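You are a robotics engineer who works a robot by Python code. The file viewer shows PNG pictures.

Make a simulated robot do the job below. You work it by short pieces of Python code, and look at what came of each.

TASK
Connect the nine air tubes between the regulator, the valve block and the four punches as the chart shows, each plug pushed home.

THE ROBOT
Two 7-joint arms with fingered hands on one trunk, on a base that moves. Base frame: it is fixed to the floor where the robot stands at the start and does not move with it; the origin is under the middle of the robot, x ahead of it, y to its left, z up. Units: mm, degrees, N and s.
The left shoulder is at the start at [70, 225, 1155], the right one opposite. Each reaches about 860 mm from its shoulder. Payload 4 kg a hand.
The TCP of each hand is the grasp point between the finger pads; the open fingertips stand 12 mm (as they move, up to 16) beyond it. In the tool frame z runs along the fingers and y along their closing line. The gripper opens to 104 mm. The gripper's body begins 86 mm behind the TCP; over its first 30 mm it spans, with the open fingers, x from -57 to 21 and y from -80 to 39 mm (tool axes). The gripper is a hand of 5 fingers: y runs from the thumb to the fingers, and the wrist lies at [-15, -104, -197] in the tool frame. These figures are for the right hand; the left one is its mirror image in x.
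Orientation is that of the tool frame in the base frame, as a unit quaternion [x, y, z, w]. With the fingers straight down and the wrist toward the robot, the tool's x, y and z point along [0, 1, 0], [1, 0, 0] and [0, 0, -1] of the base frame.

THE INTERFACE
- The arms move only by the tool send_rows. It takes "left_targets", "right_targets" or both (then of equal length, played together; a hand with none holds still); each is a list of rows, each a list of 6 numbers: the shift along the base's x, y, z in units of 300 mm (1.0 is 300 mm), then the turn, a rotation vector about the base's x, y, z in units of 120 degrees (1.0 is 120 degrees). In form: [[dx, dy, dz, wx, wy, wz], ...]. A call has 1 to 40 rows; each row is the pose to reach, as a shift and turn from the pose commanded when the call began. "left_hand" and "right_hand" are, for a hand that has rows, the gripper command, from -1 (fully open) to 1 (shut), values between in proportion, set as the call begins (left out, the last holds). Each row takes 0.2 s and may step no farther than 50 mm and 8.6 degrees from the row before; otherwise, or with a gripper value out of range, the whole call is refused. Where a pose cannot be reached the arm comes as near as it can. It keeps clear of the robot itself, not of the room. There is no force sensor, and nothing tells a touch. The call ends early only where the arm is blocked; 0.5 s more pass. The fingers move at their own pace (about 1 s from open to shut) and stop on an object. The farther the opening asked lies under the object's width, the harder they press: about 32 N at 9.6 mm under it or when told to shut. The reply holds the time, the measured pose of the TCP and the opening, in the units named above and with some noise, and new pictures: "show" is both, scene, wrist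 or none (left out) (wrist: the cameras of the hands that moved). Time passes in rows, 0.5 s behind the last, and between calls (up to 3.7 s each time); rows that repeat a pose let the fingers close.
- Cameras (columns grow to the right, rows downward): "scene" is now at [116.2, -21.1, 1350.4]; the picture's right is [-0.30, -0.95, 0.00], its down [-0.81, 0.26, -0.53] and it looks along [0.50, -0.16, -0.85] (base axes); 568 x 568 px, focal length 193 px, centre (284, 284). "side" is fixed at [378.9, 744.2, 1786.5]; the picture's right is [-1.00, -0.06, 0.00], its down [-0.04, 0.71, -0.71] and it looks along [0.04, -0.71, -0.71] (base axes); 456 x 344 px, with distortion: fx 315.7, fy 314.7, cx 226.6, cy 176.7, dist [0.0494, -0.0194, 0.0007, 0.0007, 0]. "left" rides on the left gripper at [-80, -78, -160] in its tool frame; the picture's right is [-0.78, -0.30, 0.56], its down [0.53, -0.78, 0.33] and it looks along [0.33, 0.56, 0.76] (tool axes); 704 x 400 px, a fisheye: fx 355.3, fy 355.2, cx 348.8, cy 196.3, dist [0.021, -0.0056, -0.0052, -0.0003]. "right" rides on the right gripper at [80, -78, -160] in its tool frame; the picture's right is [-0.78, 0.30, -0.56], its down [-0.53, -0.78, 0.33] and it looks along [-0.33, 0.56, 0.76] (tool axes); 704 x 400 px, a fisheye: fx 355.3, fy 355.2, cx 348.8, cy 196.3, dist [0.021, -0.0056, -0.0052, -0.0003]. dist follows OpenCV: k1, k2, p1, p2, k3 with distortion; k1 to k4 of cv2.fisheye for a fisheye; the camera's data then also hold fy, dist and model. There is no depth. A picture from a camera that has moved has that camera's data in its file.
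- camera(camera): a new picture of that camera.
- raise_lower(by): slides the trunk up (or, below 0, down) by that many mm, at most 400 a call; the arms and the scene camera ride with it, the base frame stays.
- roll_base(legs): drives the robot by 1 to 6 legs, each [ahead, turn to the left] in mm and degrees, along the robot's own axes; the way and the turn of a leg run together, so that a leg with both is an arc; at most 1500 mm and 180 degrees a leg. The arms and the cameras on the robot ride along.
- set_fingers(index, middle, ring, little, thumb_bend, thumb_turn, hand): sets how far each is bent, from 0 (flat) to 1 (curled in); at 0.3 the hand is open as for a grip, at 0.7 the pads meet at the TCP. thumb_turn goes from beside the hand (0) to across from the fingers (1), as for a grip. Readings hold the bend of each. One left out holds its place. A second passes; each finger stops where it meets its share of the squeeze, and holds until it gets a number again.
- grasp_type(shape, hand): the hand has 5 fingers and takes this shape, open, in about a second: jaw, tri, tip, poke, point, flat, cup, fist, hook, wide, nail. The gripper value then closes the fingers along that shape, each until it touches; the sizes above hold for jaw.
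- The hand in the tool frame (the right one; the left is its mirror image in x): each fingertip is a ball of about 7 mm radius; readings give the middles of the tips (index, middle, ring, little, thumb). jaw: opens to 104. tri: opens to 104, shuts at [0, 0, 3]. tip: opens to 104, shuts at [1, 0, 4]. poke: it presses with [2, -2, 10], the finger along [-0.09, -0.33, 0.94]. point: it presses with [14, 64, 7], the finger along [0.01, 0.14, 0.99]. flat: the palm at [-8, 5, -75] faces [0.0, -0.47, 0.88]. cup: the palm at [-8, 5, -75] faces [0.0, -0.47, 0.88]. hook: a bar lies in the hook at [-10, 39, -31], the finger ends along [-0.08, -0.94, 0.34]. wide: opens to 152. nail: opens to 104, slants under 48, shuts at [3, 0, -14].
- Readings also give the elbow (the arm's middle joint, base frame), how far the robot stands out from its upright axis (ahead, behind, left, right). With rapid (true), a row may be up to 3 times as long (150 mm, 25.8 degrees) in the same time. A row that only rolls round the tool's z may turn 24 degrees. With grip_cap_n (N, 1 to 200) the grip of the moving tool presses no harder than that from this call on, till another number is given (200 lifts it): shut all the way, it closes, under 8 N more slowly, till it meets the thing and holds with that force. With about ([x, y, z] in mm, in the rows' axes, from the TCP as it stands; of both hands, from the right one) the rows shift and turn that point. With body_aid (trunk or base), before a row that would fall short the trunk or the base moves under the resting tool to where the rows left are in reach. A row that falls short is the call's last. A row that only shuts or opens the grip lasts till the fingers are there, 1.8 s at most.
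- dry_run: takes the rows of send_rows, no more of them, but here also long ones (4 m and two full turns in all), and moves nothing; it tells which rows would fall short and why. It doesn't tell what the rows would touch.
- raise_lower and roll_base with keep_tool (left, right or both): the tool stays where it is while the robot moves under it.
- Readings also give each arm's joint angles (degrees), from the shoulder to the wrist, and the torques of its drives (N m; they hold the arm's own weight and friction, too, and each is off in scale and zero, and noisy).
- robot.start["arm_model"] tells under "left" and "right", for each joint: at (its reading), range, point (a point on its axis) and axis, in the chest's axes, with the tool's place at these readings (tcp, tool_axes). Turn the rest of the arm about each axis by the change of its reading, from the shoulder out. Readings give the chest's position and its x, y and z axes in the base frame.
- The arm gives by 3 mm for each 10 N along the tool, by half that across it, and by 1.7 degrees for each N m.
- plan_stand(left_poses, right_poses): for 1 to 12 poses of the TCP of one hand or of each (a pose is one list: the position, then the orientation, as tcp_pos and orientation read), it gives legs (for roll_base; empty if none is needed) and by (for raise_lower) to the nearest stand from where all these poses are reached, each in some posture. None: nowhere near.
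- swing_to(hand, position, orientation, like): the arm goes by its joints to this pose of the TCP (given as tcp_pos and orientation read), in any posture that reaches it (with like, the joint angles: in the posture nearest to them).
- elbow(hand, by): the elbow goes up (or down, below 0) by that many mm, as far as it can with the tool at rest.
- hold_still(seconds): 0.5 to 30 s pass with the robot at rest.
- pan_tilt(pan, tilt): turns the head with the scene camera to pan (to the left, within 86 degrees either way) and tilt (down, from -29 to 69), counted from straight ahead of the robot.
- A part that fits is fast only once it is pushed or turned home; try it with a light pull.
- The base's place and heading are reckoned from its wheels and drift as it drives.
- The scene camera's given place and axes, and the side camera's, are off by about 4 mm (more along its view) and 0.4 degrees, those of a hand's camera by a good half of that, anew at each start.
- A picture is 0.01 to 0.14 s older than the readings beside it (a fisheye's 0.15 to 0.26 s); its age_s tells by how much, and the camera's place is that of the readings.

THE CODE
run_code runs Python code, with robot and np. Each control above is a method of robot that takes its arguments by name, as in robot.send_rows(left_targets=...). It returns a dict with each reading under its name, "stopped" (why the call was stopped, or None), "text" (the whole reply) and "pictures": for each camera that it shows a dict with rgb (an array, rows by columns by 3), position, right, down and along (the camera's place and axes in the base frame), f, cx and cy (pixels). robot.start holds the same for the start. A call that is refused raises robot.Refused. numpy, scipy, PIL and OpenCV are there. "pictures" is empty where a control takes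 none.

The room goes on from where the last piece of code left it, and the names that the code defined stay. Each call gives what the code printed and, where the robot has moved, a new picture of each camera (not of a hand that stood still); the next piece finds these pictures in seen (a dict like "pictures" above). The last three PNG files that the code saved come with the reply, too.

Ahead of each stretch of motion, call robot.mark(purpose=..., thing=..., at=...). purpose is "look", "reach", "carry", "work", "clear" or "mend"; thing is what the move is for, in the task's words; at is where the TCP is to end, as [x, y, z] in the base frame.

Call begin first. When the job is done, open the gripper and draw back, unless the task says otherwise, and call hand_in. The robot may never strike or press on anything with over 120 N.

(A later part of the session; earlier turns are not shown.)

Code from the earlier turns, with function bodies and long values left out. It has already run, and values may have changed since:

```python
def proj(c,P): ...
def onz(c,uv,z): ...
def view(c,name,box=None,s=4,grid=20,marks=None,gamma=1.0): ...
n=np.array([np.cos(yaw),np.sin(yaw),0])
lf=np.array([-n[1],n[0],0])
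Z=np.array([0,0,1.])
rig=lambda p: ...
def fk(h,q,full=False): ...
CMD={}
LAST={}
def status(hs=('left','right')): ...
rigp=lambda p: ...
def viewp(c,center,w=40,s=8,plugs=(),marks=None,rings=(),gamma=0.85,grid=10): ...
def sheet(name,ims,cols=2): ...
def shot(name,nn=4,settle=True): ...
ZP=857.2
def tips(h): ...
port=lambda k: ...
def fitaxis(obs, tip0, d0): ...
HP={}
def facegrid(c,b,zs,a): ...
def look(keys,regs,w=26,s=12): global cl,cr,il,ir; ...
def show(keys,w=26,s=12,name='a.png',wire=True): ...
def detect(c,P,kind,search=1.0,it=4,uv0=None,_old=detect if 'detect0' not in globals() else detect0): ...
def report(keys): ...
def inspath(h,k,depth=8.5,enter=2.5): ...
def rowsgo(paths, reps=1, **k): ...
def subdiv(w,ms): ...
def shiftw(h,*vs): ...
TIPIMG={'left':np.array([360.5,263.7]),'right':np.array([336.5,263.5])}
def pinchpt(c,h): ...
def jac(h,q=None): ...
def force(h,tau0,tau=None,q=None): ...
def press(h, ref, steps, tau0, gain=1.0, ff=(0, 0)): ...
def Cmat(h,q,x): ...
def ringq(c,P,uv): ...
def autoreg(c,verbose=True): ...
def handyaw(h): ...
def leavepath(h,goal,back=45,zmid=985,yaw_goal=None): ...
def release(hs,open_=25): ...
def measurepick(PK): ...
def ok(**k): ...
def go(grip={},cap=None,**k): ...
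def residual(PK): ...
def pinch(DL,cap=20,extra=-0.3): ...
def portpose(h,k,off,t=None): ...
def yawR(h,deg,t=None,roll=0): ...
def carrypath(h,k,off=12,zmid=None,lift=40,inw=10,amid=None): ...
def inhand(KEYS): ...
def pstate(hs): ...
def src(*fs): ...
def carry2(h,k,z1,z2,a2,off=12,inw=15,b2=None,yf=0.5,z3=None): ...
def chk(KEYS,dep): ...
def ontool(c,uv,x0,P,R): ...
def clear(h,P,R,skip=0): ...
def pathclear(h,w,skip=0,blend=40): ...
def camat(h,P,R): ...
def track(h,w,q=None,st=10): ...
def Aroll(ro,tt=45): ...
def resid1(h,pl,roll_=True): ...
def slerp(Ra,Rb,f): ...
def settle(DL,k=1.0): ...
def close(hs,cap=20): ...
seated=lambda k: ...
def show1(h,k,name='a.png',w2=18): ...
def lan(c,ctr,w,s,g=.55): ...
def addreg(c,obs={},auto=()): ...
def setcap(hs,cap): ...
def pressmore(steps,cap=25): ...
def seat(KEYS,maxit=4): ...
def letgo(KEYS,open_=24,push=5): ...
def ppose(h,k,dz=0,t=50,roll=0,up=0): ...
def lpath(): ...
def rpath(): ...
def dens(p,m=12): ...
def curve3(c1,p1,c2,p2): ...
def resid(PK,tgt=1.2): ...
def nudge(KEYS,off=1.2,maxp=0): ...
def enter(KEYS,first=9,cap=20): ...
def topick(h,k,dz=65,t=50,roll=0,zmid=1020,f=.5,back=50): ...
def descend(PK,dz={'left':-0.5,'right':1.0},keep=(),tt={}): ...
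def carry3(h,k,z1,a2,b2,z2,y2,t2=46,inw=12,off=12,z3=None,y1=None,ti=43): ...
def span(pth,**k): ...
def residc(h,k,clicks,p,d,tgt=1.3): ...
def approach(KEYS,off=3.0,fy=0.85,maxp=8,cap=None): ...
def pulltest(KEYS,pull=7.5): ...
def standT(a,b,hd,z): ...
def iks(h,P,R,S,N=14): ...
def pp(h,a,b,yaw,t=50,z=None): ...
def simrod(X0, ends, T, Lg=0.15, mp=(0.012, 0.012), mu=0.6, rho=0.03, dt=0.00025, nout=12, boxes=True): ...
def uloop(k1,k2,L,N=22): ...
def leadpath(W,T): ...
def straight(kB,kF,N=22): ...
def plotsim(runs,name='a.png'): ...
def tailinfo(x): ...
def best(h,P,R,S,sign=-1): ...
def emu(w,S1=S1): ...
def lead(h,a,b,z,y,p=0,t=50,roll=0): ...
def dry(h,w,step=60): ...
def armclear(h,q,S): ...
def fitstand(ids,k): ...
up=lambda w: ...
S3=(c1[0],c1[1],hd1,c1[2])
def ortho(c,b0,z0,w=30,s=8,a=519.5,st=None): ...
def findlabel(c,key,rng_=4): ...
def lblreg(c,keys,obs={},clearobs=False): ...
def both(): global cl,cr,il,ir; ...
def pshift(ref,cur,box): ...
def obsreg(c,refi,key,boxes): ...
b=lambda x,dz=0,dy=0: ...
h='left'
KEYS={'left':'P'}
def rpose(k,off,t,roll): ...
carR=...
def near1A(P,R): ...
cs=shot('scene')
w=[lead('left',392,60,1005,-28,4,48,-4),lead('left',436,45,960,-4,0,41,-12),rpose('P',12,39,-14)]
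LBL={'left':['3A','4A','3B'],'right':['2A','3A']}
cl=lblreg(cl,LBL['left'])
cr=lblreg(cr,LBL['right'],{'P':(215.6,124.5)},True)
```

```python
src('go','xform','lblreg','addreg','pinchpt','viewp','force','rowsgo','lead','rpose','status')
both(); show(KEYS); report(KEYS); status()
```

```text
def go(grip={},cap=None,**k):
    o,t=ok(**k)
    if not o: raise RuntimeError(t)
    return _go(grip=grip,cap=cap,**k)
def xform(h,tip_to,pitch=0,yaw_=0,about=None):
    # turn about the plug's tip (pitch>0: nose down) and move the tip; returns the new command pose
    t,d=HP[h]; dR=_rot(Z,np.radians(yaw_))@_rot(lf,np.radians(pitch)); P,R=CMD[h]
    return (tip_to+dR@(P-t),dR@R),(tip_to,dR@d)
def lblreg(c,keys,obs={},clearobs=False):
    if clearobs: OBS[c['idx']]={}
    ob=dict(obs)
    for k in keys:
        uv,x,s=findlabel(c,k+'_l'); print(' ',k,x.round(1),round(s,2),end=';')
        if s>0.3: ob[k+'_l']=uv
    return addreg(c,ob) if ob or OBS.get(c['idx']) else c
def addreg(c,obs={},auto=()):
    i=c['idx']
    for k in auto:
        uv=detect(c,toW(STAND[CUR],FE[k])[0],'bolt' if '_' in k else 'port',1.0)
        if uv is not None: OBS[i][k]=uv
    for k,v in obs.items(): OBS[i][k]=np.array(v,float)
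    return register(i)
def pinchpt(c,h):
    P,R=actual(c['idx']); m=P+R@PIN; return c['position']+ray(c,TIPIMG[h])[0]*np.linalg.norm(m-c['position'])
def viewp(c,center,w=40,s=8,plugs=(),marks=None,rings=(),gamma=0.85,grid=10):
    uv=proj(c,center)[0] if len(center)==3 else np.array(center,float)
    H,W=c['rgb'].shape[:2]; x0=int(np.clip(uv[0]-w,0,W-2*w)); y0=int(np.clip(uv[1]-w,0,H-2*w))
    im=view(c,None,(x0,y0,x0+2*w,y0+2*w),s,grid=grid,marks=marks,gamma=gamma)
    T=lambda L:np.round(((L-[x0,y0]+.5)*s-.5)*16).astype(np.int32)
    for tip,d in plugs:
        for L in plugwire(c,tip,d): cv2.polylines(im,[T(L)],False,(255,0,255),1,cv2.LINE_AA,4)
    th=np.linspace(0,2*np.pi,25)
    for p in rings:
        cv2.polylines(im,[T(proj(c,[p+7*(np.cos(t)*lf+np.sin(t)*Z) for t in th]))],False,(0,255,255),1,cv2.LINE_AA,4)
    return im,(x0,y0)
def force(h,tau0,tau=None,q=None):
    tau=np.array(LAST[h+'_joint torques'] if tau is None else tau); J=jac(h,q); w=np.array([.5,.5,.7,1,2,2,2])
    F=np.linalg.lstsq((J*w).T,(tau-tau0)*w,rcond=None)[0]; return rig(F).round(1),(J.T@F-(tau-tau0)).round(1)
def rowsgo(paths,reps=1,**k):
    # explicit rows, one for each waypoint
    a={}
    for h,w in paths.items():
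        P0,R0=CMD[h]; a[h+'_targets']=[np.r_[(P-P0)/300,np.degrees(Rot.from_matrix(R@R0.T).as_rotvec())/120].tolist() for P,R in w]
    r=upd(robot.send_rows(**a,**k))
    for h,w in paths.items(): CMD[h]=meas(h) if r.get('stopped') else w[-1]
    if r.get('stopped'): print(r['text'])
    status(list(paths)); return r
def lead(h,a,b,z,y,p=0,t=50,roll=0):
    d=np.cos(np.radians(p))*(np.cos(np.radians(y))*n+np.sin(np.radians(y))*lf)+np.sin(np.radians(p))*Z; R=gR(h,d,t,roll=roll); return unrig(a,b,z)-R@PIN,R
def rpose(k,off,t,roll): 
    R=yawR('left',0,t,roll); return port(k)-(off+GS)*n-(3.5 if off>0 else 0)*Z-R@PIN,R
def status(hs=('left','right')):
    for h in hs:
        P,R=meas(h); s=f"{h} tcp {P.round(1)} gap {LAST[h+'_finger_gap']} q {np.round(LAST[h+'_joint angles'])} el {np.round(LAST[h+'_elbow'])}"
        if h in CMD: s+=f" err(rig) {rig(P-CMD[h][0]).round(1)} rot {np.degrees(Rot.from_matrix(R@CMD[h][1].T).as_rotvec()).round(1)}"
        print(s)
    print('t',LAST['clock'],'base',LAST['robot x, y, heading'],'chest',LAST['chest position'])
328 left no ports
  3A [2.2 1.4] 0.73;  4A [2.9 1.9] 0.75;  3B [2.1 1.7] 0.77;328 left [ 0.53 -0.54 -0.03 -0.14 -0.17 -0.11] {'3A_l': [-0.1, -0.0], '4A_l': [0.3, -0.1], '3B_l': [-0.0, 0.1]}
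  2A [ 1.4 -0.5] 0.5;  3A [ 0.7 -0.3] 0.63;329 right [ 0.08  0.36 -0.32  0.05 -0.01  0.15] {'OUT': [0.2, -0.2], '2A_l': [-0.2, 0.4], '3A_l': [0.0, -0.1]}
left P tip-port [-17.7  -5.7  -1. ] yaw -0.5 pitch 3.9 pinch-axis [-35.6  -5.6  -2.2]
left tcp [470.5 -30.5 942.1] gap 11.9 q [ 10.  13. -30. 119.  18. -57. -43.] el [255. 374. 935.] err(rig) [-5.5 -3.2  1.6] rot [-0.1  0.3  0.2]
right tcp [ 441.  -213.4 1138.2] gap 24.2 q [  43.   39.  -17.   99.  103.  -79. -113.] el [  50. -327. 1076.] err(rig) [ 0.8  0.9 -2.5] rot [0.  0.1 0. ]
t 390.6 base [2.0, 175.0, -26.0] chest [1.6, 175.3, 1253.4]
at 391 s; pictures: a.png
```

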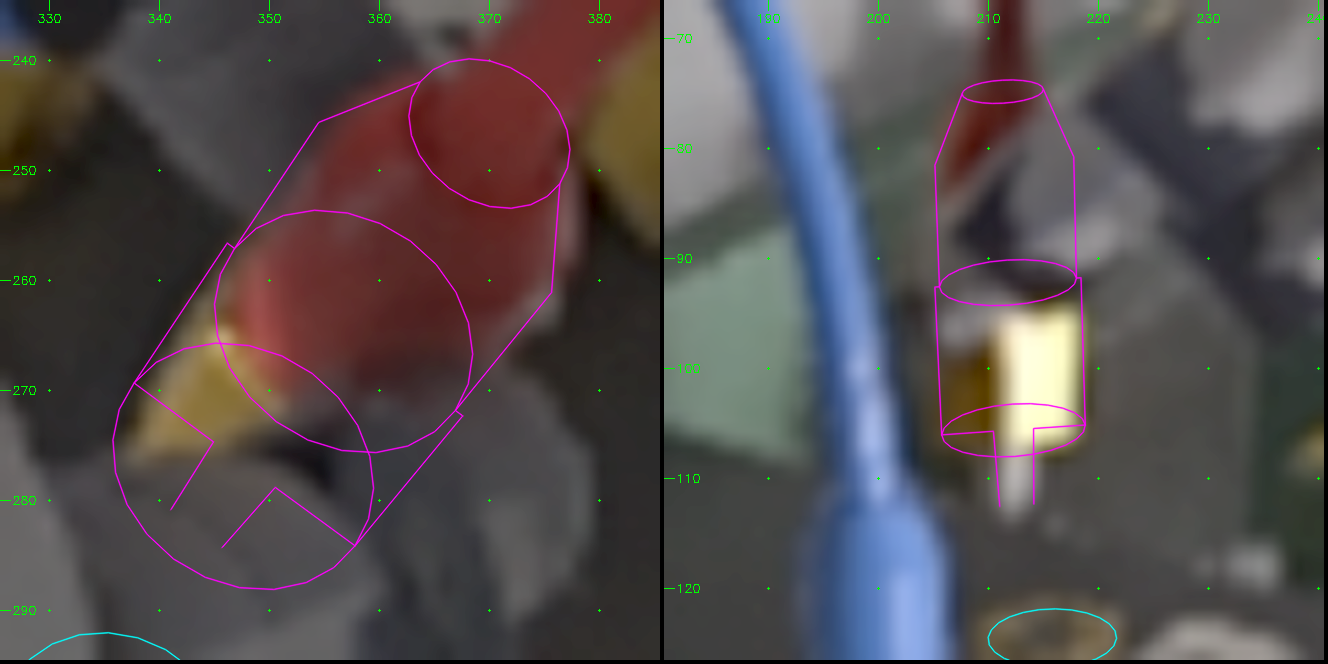

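```python
from PIL import Image
Image.fromarray(cl['rgb']).resize((1408,800),Image.LANCZOS).save('b.png')
Image.fromarray(cr['rgb']).resize((1408,800),Image.LANCZOS).save('c.png')
cs=shot('side'); Image.fromarray(cs['rgb']).resize((1368,1032),Image.LANCZOS).save('d.png')
print(LAST['left_joint torques']); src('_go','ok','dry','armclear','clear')
```

```text
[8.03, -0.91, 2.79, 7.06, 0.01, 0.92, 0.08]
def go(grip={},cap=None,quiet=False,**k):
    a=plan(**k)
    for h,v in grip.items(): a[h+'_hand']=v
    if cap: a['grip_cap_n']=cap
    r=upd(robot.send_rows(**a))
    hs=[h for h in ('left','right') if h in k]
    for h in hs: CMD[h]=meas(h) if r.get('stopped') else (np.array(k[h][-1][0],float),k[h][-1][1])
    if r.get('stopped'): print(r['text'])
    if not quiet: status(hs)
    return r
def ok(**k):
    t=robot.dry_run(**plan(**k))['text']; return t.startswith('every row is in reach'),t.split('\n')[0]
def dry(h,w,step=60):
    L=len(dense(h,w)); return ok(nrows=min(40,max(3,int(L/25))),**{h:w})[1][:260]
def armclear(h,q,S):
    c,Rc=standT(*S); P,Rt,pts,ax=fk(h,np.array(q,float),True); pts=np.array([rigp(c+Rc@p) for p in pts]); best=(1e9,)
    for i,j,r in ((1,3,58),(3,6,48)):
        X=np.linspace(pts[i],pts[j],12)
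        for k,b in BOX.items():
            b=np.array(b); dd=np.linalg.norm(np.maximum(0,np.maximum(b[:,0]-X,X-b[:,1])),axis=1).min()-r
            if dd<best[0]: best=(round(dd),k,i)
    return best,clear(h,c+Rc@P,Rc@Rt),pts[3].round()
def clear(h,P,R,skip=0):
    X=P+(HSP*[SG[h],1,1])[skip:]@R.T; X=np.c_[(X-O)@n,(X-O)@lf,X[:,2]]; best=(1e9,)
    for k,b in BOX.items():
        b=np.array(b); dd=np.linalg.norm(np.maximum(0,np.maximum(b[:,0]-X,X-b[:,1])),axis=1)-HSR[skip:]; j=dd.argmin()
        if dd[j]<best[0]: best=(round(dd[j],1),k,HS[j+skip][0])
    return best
at 391 s; pictures: b.png, c.png, d.png
```

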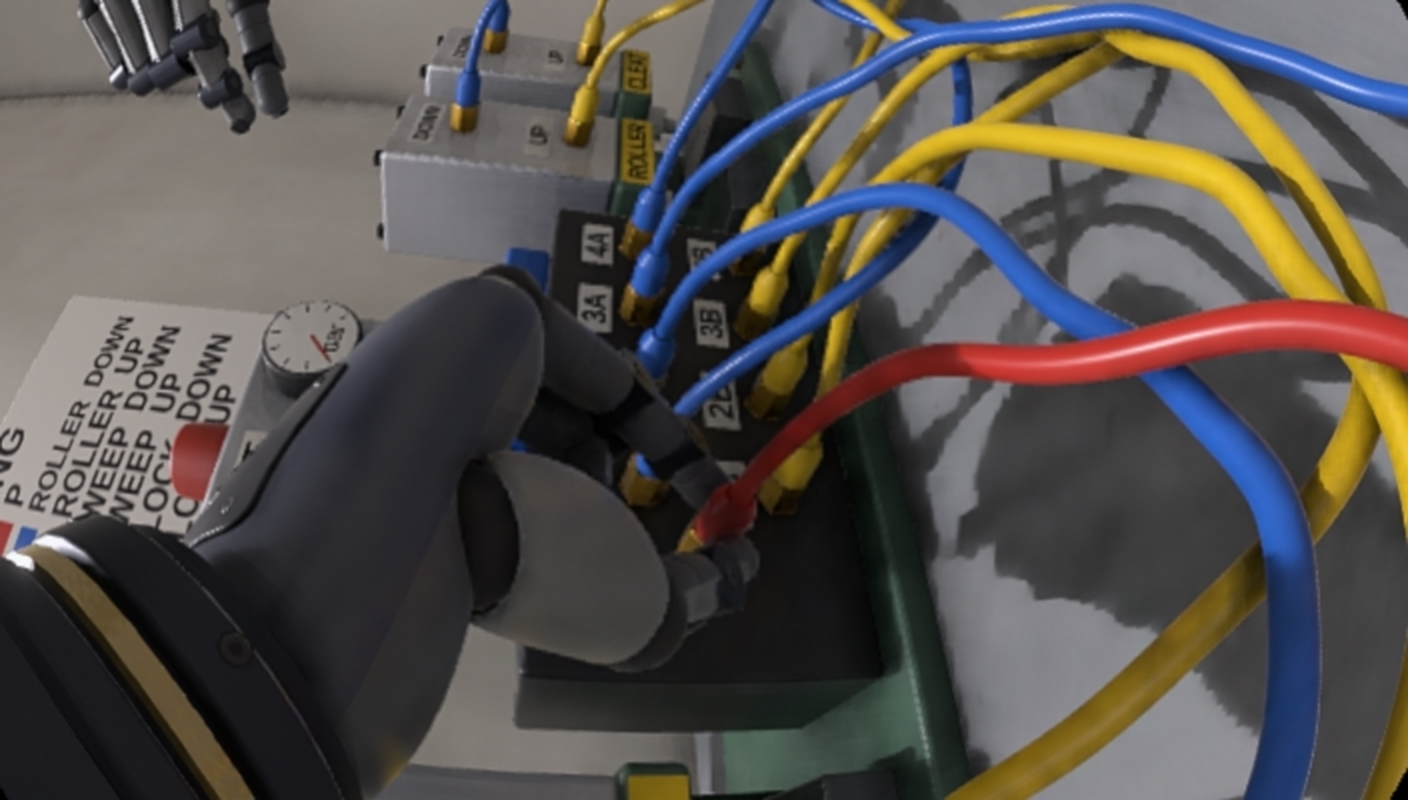

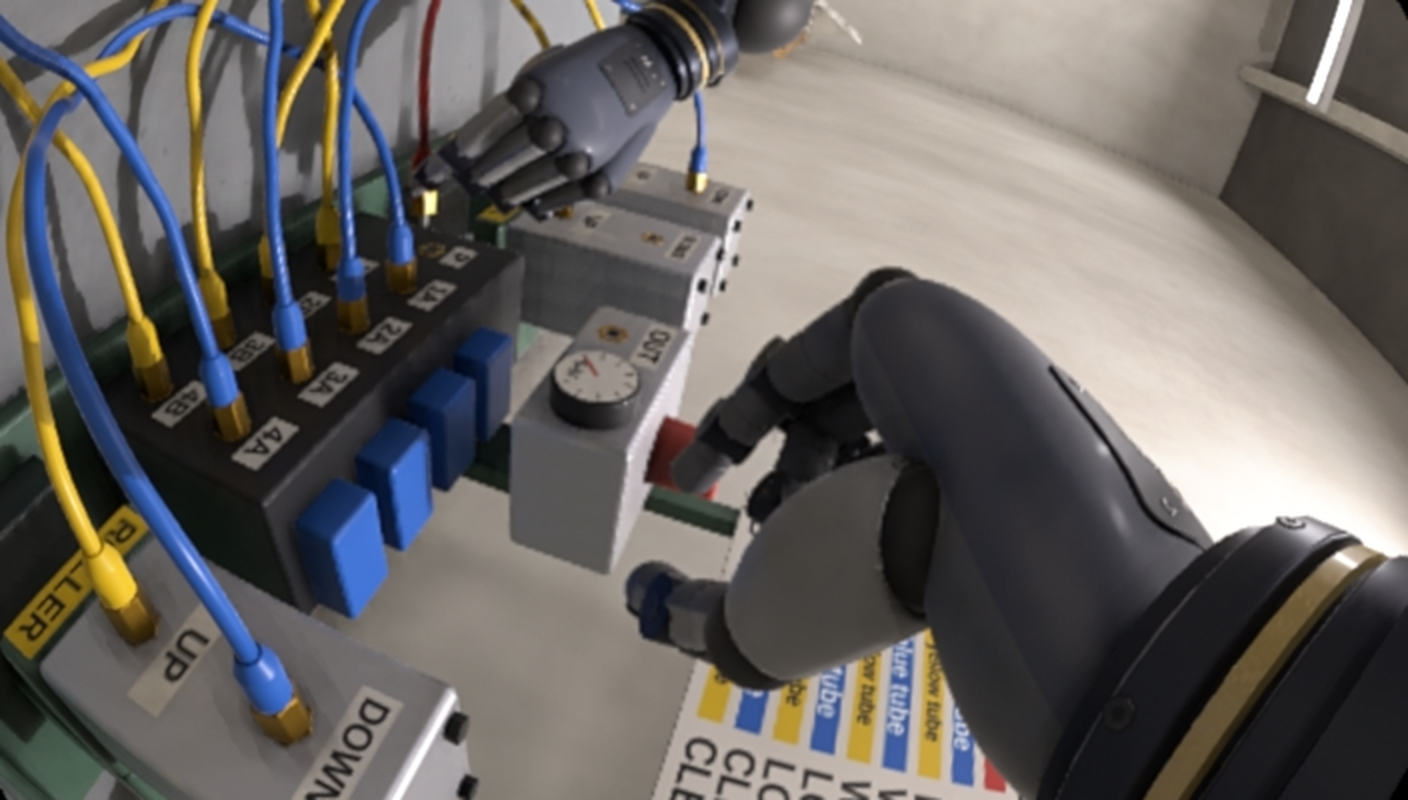

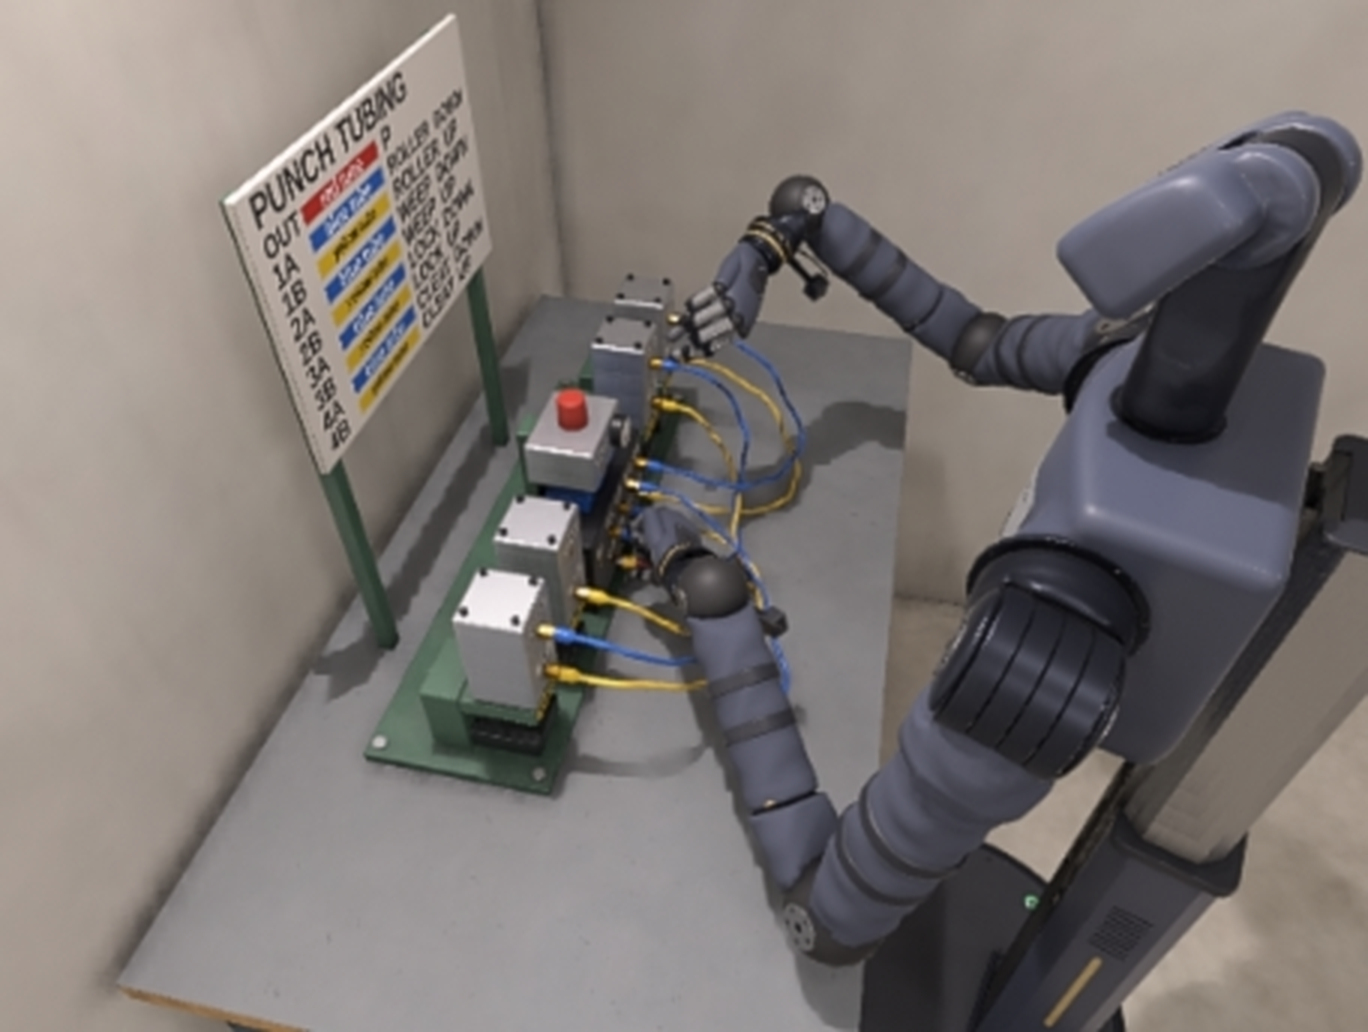

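```python
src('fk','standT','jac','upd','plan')
c,Rc=standT(*S3); q=np.array(LAST['left_joint angles']); P,Rt,pts,ax=fk('left',q,True); pts=np.array([rigp(c+Rc@p) for p in pts]); print(pts.round())
print('cam',rigp(cl['position']).round())
WDp=np.array([(517,245,1050),(472,245,1048),(440,245,1040),(400,232,1008),(360,190,960),(335,107,925)],float)
X=np.linspace(pts[3],pts[5],30); T=np.concatenate([np.linspace(WDp[i],WDp[i+1],10) for i in range(5)])
D=np.linalg.norm(X[:,None]-T[None],axis=2); i,j=np.unravel_index(D.argmin(),D.shape); print(D.min(),X[i].round(),T[j].round())
print(dry('left',[CMD['left']]))
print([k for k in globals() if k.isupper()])
```

```text
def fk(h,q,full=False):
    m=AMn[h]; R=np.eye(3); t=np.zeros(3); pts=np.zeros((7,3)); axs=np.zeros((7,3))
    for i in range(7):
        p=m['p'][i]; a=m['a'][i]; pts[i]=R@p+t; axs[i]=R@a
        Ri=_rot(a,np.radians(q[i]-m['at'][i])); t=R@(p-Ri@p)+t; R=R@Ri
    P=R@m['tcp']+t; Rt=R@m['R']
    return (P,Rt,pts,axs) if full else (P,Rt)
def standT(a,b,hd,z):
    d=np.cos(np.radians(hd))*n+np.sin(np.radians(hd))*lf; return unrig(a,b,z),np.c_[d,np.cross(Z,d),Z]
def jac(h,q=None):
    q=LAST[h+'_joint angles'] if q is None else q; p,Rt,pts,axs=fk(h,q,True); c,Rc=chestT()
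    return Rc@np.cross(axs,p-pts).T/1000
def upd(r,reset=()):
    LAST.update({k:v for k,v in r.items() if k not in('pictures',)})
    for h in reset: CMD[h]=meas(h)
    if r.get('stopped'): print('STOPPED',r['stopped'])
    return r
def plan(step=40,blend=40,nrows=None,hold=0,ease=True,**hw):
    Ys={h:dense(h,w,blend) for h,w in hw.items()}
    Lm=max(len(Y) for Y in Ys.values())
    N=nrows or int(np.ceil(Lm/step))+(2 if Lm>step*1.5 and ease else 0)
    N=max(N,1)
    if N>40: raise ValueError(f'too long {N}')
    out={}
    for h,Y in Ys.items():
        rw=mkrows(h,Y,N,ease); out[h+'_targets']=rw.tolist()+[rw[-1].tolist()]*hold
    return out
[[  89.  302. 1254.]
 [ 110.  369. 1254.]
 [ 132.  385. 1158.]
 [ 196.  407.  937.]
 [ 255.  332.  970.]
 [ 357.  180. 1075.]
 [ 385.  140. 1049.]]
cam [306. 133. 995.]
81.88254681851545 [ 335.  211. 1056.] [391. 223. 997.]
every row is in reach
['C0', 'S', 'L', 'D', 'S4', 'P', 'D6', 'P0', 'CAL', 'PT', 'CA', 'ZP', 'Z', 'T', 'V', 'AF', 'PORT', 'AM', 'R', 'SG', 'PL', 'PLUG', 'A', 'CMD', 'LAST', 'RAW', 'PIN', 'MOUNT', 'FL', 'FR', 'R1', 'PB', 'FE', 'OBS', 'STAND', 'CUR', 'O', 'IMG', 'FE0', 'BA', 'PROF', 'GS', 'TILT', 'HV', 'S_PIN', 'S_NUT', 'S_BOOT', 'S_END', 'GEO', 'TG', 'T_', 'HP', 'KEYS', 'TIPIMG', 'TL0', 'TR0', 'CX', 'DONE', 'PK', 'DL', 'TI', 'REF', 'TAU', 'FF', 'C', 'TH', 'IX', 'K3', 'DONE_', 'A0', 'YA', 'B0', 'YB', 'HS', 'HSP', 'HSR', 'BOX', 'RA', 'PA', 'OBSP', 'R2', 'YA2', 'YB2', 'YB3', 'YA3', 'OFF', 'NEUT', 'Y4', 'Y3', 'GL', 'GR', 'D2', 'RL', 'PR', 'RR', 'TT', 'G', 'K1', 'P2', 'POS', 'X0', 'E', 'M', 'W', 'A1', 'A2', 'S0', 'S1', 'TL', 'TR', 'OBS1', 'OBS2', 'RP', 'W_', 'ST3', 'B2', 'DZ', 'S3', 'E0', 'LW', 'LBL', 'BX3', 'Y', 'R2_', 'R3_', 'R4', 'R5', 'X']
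at 391 s; pictures: scene, side
```

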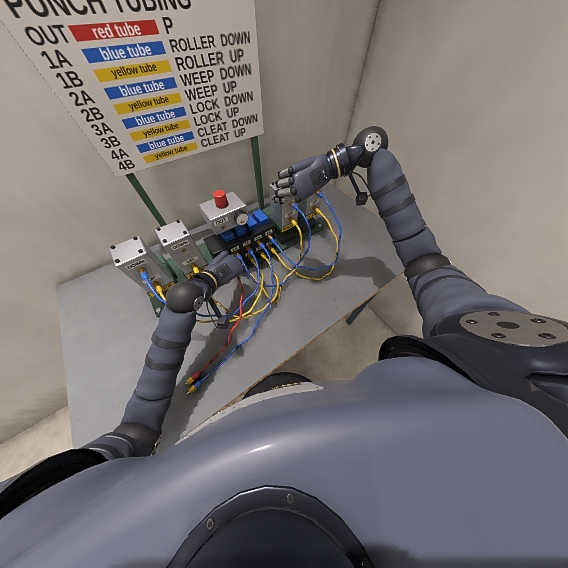

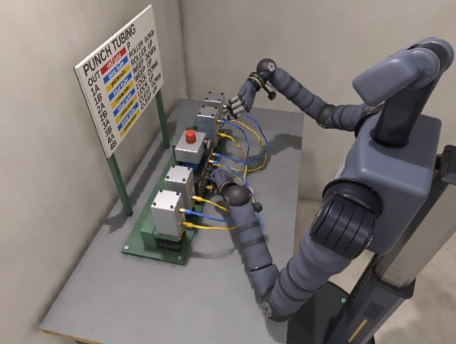

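```python
robot.mark(purpose='work',thing='red tube plug into valve block P',at=(CMD['left'][0]+22*n+5*lf).round().tolist())
approach(KEYS,off=5.5,maxp=4,cap=18)
```

```text
left tcp [485.5 -27.2 945.7] gap 11.3 q [ 13.  14. -28. 118.  23. -60. -42.] el [271. 372. 939.] err(rig) [-3.4 -3.3  2.5] rot [ 0.1 -0.2  0.1]
t 392.1 base [2.0, 175.0, -26.0] chest [1.9, 175.5, 1253.4]
331 left no ports
  3A [4.7 1.5] 0.87;  4A [4.9 1.5] 0.77;  3B [4.2 1.3] 0.64;331 left [ 0.56 -1.72  0.44 -0.19 -0.13 -0.1 ] {'3A_l': [0.2, -0.3], '4A_l': [0.2, 0.1], '3B_l': [-0.5, 0.0]}
  2A [0.7 0.5] 0.52;  3A [0.8 0.5] 0.64;332 right [-0.19  0.15 -0.18  0.09 -0.09  0.07] {'P': [1.2, 0.2], 'OUT': [-0.0, -0.3], '2A_l': [-0.1, 0.0], '3A_l': [-0.2, 0.1]}
left P tip-port [-5.5 -0.   0. ] yaw -0.1 pitch 0.0 pinch-axis [-23.5   0.   -0. ]
at 392 s; pictures: scene, left, side, a.png
```

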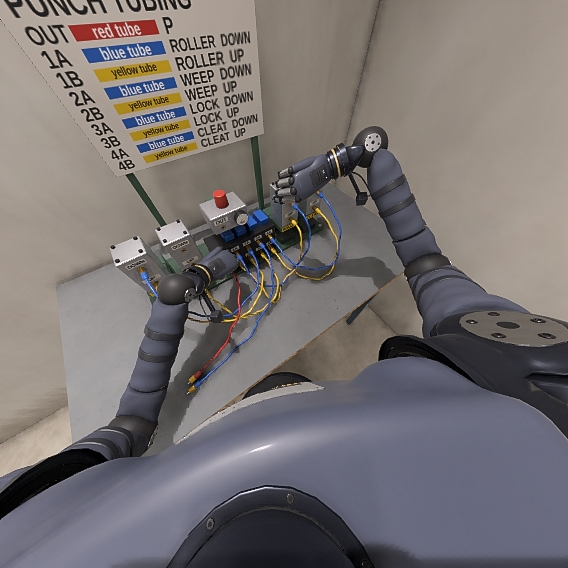

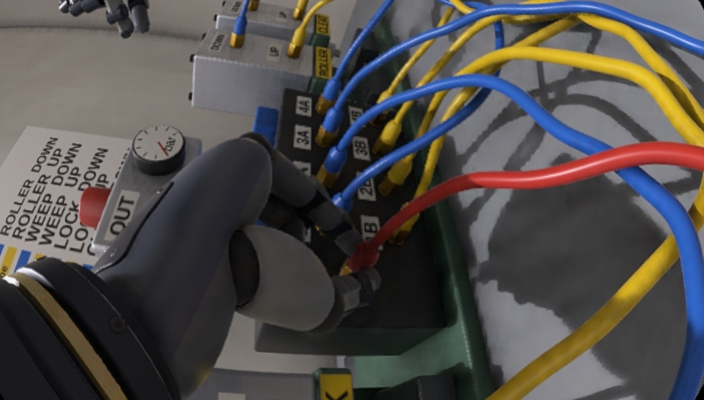

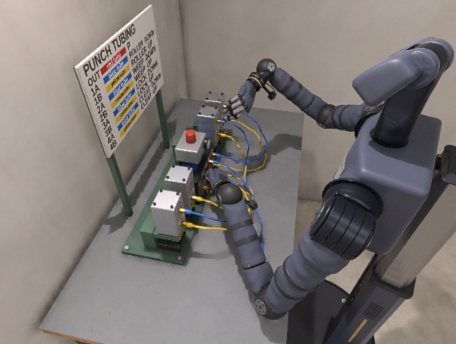

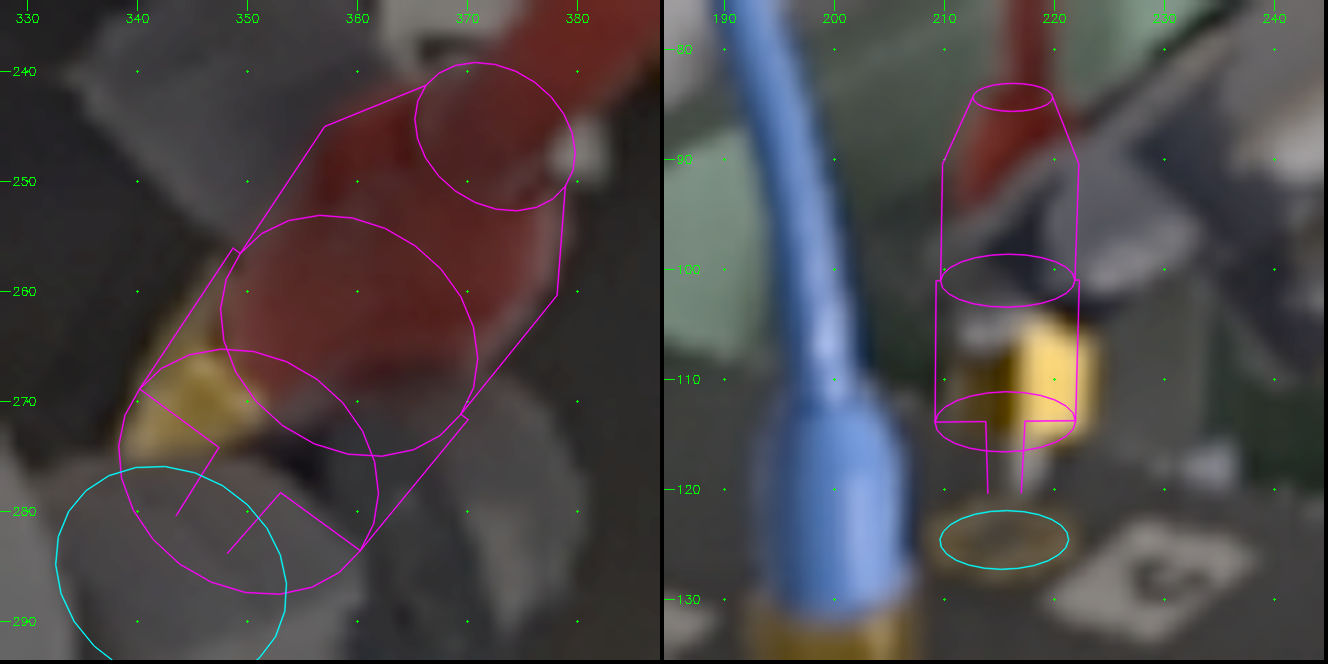

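```python
cr=lblreg(cr,LBL['right'],{'P':(215.6,124.5)},True)
t,d=HP['left']
sheet('a.png',[viewp(cl,t-24*d,30,11,[],gamma=.6),viewp(cr,t-18*d,30,11,[],gamma=.6)],2)
```

```text
2A [-0.   0.1] 0.52;  3A [0.3 0.1] 0.63;332 right [ 0.04  0.38 -0.1   0.08 -0.02  0.03] {'P': [0.0, 0.0], '2A_l': [0.1, -0.1], '3A_l': [-0.1, 0.1]}
at 392 s; pictures: a.png
```

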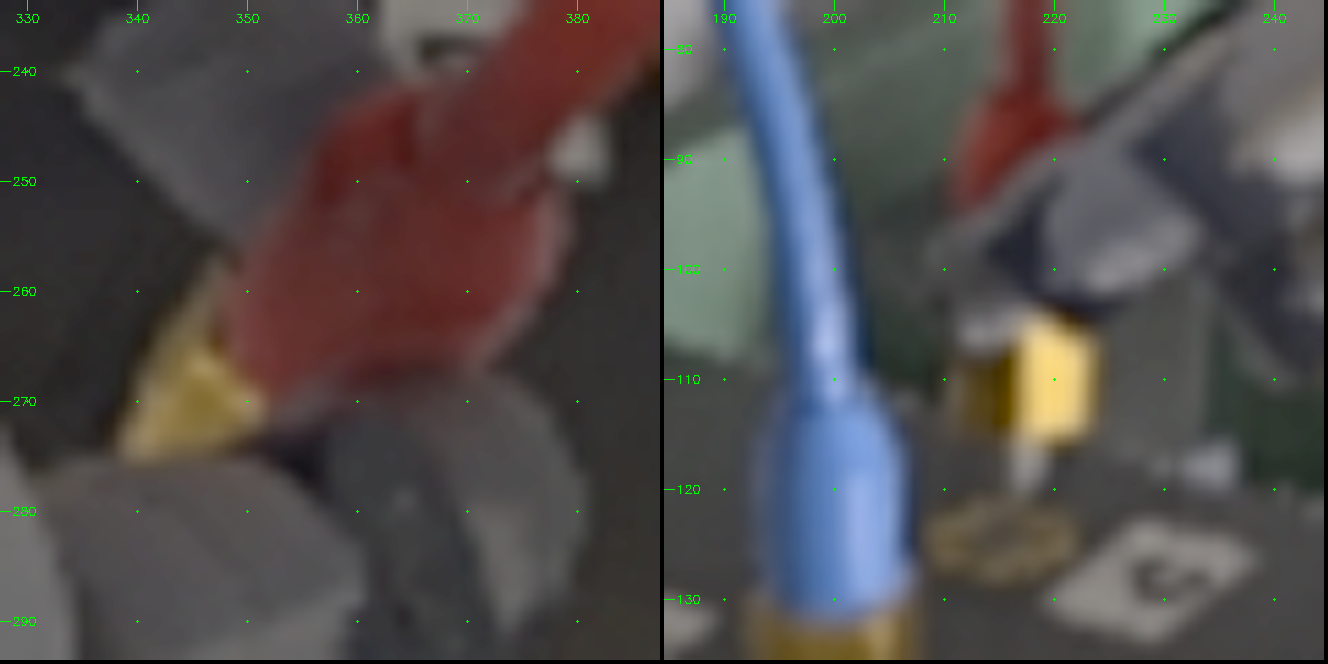

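```python
HP['left']=fitaxis([(cr,0,(217.2,120.0),.5),(cr,8.5,(217.3,113.3),.5),(cr,45,(217.6,84.0),.7),(cl,45,(370.5,246),1),(cl,24.7,(358.5,263.5),1)],*HP['left'])
show(KEYS); report(KEYS)
```

```text
res [-0.2 -0.2 -0.3  0.  -0.1 -0.2  0.4 -0.2 -1.   0.5]
left P tip-port [-6.2  0.7  1.6] yaw 0.2 pitch 0.4 pinch-axis [-24.2   0.7   1.5]
at 392 s; pictures: a.png
```

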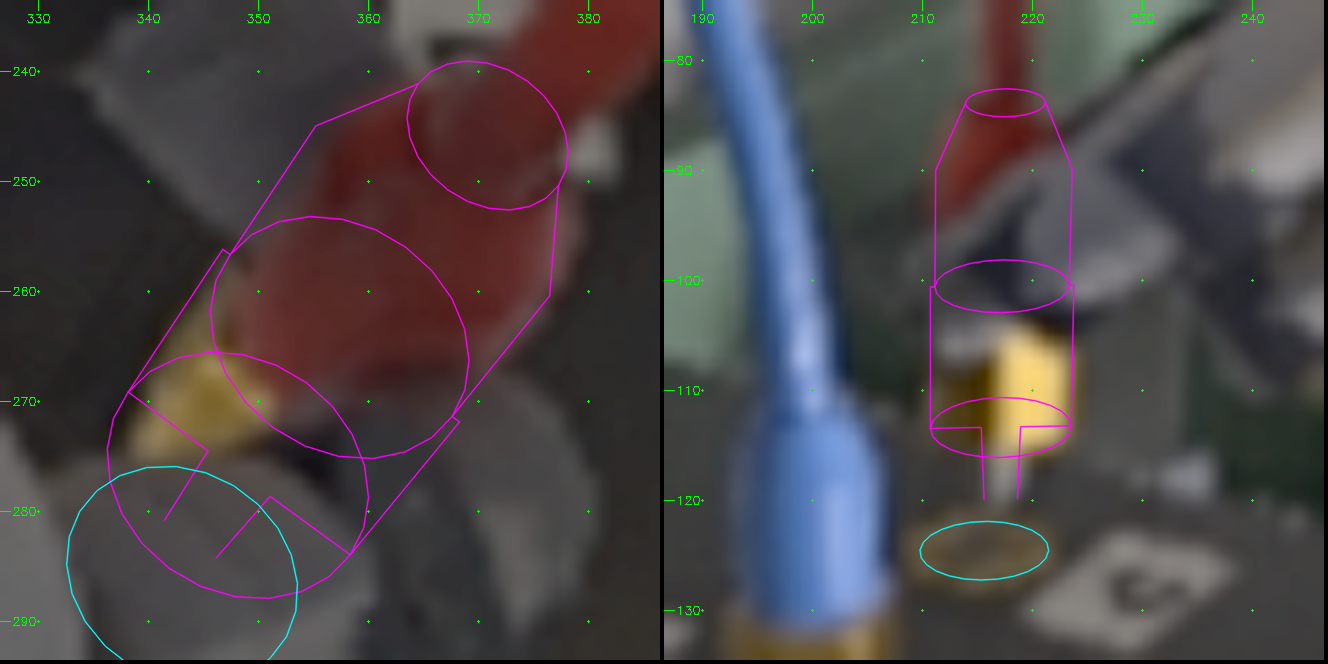

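```python
HP['left']=(HP['left'][0]+0.4*Z,HP['left'][1])
enter(KEYS,first=9,cap=20); chk(KEYS,3.3)
```

```text
left s 27.5 OFF [ 3.4  3.3 -2.5]
left tcp [495.9 -28.1 943.7] gap 10.6 q [ 14.  14. -28. 115.  25. -59. -43.] el [282. 369. 944.] err(rig) [-8.1 -4.3  2.3] rot [-0.1  0.1 -0.2]
t 393.7 base [1.9, 175.0, -26.0] chest [-0.1, 175.7, 1253.1]
  left cmd [12.4  5.6 -2.5] meas [ 4.2  1.2 -0.2] F [5.4 4.7 3. ] gap 10.6 [ -2.1  11.6   3.5  -1.2 -10.1   1.8]
333 left no ports
  3A [1.5 0.7] 0.77;  4A [1.4 1. ] 0.64;  3B [1.5 0.6] 0.67;333 left [ 0.21 -0.56  0.45 -0.06 -0.08 -0.04] {'3A_l': [0.0, -0.1], '4A_l': [0.3, 0.2], '3B_l': [-0.3, -0.1]}
  2A [ 0.3 -0.1] 0.48;  3A [ 0.7 -0.1] 0.62;334 right [ 0.18 -0.26 -0.41 -0.14 -0.04  0.04] {'OUT': [0.1, -0.2], '2A_l': [0.1, -0.0], '3A_l': [-0.2, 0.1]}
at 394 s; pictures: scene, left, side, a.png
```

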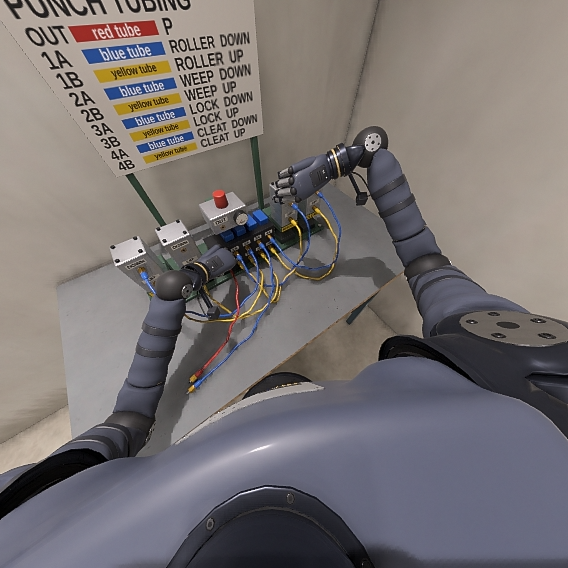

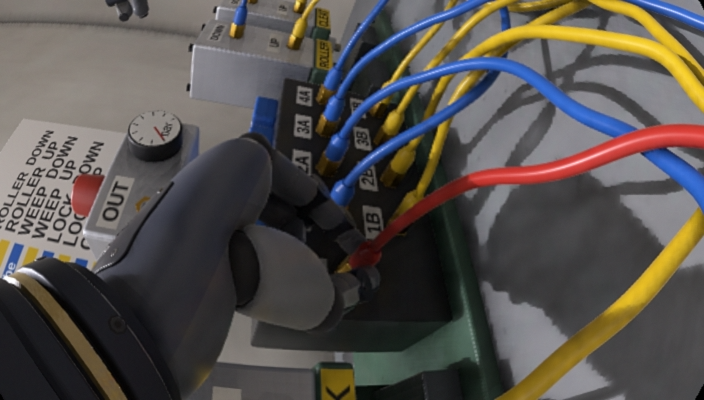

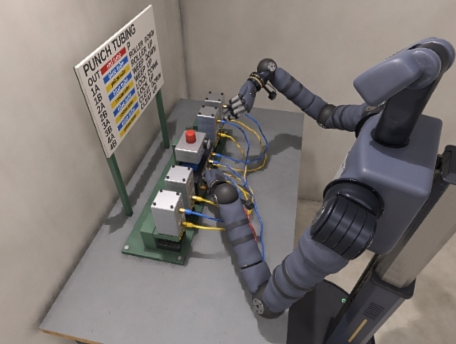

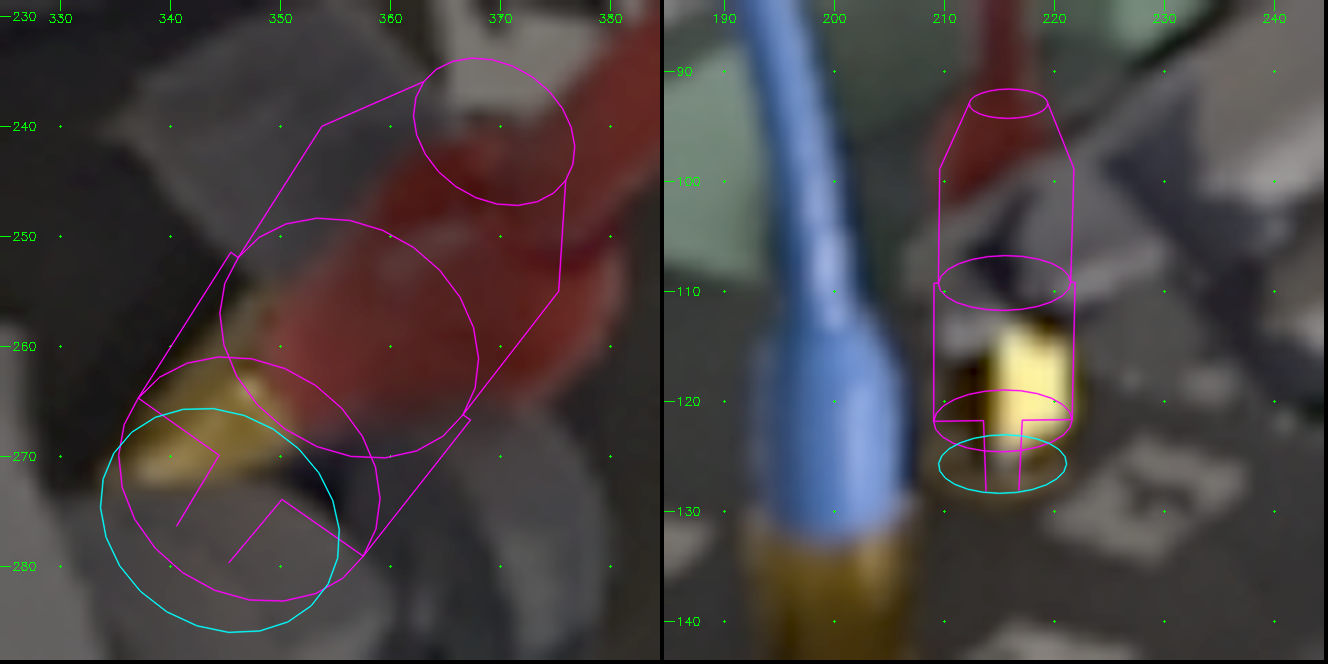

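```python
hp=fitaxis([(cr,8.5,(215.2,121.5),.5),(cr,45,(214.4,91.8),.7),(cl,45,(373.5,246),1),(cl,24.7,(359.5,261.5),1.3),(cr,3.3,tuple(proj(cr,port('P'))[0]),.5),(cl,3.3,tuple(proj(cl,port('P'))[0]),.7)],*HP['left'])
HP['left']=hp; show(KEYS); report(KEYS)
print(rig(pinchpt(cl,'left')-port('P')).round(1))
```

```text
res [-0.   0.3  1.1  0.2  1.  -0.5 -0.6  0.  -0.1  0.1  0.1  0.1]
left P tip-port [ 3.4 -0.2  0.1] yaw -3.6 pitch 3.5 pinch-axis [-14.5   0.9  -1. ]
[-23.3   3.8  -1.5]
at 394 s; pictures: a.png
```

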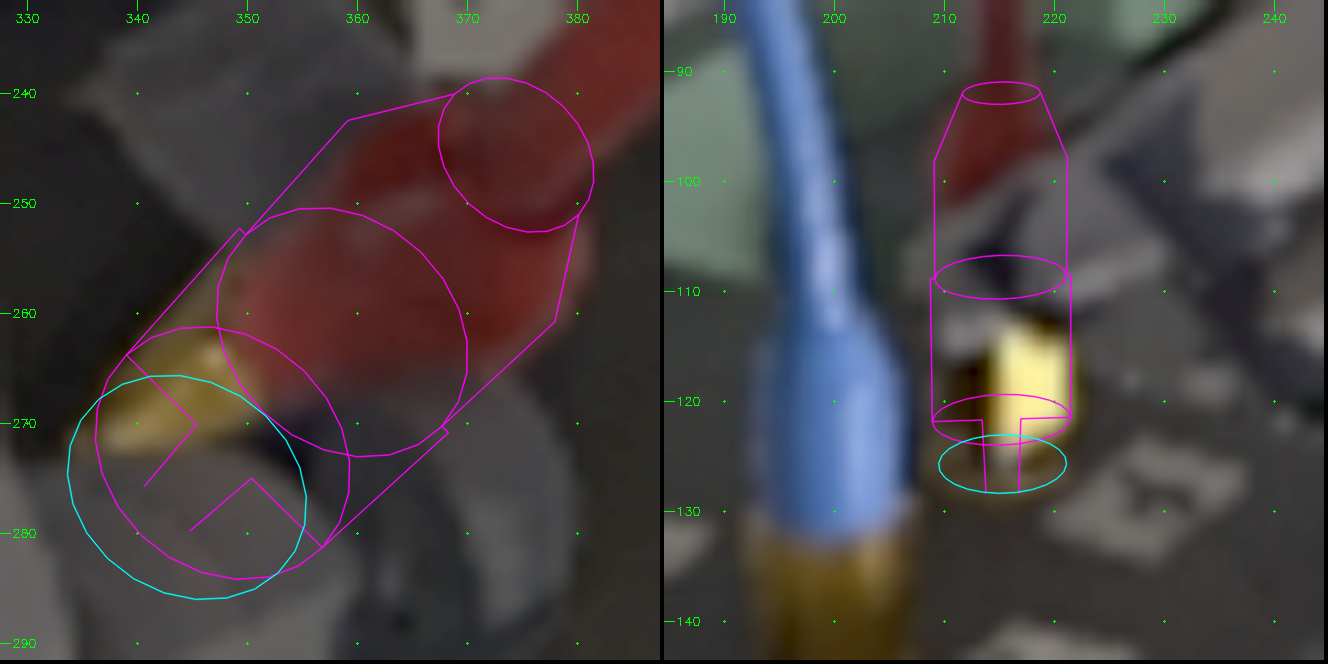

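```python
def press(h,da,db,dz,cap=25,nr=2):
    P,R=CMD[h]; tgt=P+da*n+db*lf+dz*Z
    rowsgo({h:[(P+(tgt-P)*(i+1)/nr,R) for i in range(nr)]},grip_cap_n=cap); pstate([h])
press('left',7,0.5,0); chk(KEYS,5)
```

```text
left tcp [501.  -29.3 943.6] gap 9.9 q [ 15.  14. -28. 114.  26. -59. -43.] el [285. 368. 948.] err(rig) [-9.9 -5.3  2.2] rot [-0.1  0.1 -0.5]
t 394.8 base [1.9, 175.0, -26.0] chest [-0.0, 175.6, 1253.1]
  left cmd [19.4  6.1 -2.5] meas [ 9.5  0.8 -0.3] F [12.9  2.8 -0.7] gap 9.9 [ -0.9  11.3   3.1  -1.2 -10.1   1.8]
335 left no ports
  3A [5.4 1.1] 0.82;  4A [6.2 1.4] 0.79;  3B [5.2 1.9] 0.69;335 left [ 0.48 -1.62 -0.1  -0.27 -0.13 -0.1 ] {'3A_l': [-0.1, -0.2], '4A_l': [0.2, 0.0], '3B_l': [-0.0, 0.0]}
  2A [ 0.8 -0.2] 0.49;  3A [ 0.4 -0.1] 0.63;336 right [ 0.31 -0.52 -0.23 -0.17 -0.07  0.04] {'OUT': [0.2, -0.2], '2A_l': [-0.1, 0.2], '3A_l': [0.0, -0.1]}
at 395 s; pictures: scene, left, side, a.png
```

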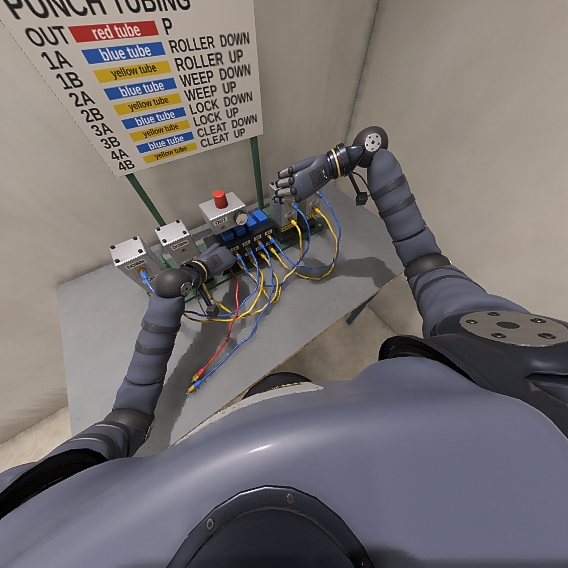

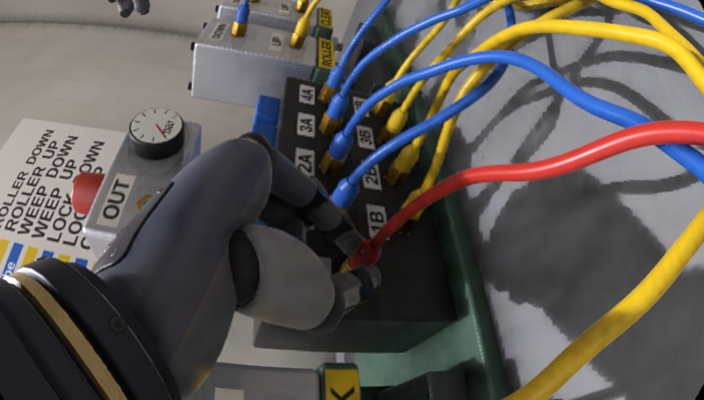

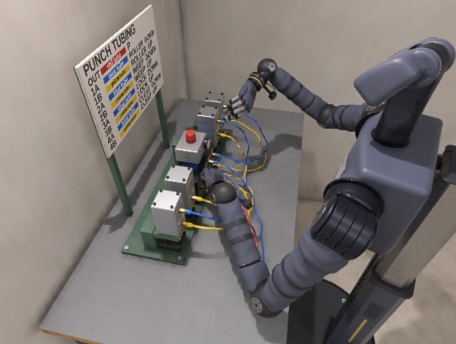

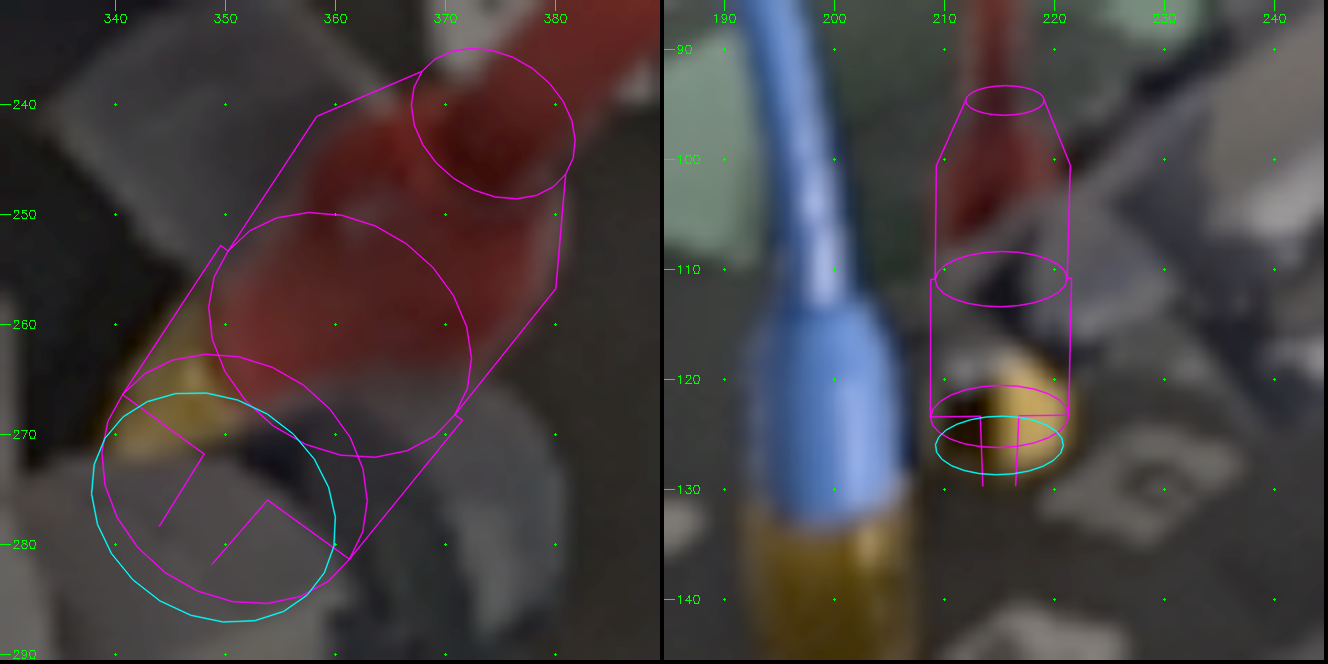

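```python
press('left',4.5,1.0,-0.3); chk(KEYS,8.5)
```

```text
left tcp [501.2 -29.3 943.7] gap 10.0 q [ 15.  15. -28. 114.  27. -59. -43.] el [284. 370. 948.] err(rig) [-14.2  -6.2   2.6] rot [-0.1  0.4 -0.8]
t 395.7 base [1.9, 175.0, -26.0] chest [-1.4, 175.2, 1253.8]
  left cmd [23.9  7.1 -2.8] meas [ 9.7  0.8 -0.2] F [16.9  4.8 -0.3] gap 10.0 [-0.9 11.3  3.1 -1.2 -9.6  1.8]
337 left no ports
  3A [0.8 0.1] 0.81;  4A [0.5 0.2] 0.64;  3B [0.6 0.3] 0.65;337 left [ 0.07 -0.23 -0.04 -0.02 -0.01 -0.02] {'3A_l': [-0.0, -0.2], '4A_l': [-0.0, 0.1], '3B_l': [0.0, 0.0]}
  2A [ 1.8 -0.3] 0.5;  3A [ 1.1 -0.2] 0.63;338 right [ 0.36  0.02 -0.67 -0.05 -0.08  0.16] {'OUT': [0.4, -0.3], '2A_l': [-0.2, 0.3], '3A_l': [-0.0, -0.0]}
at 396 s; pictures: scene, side, a.png
```

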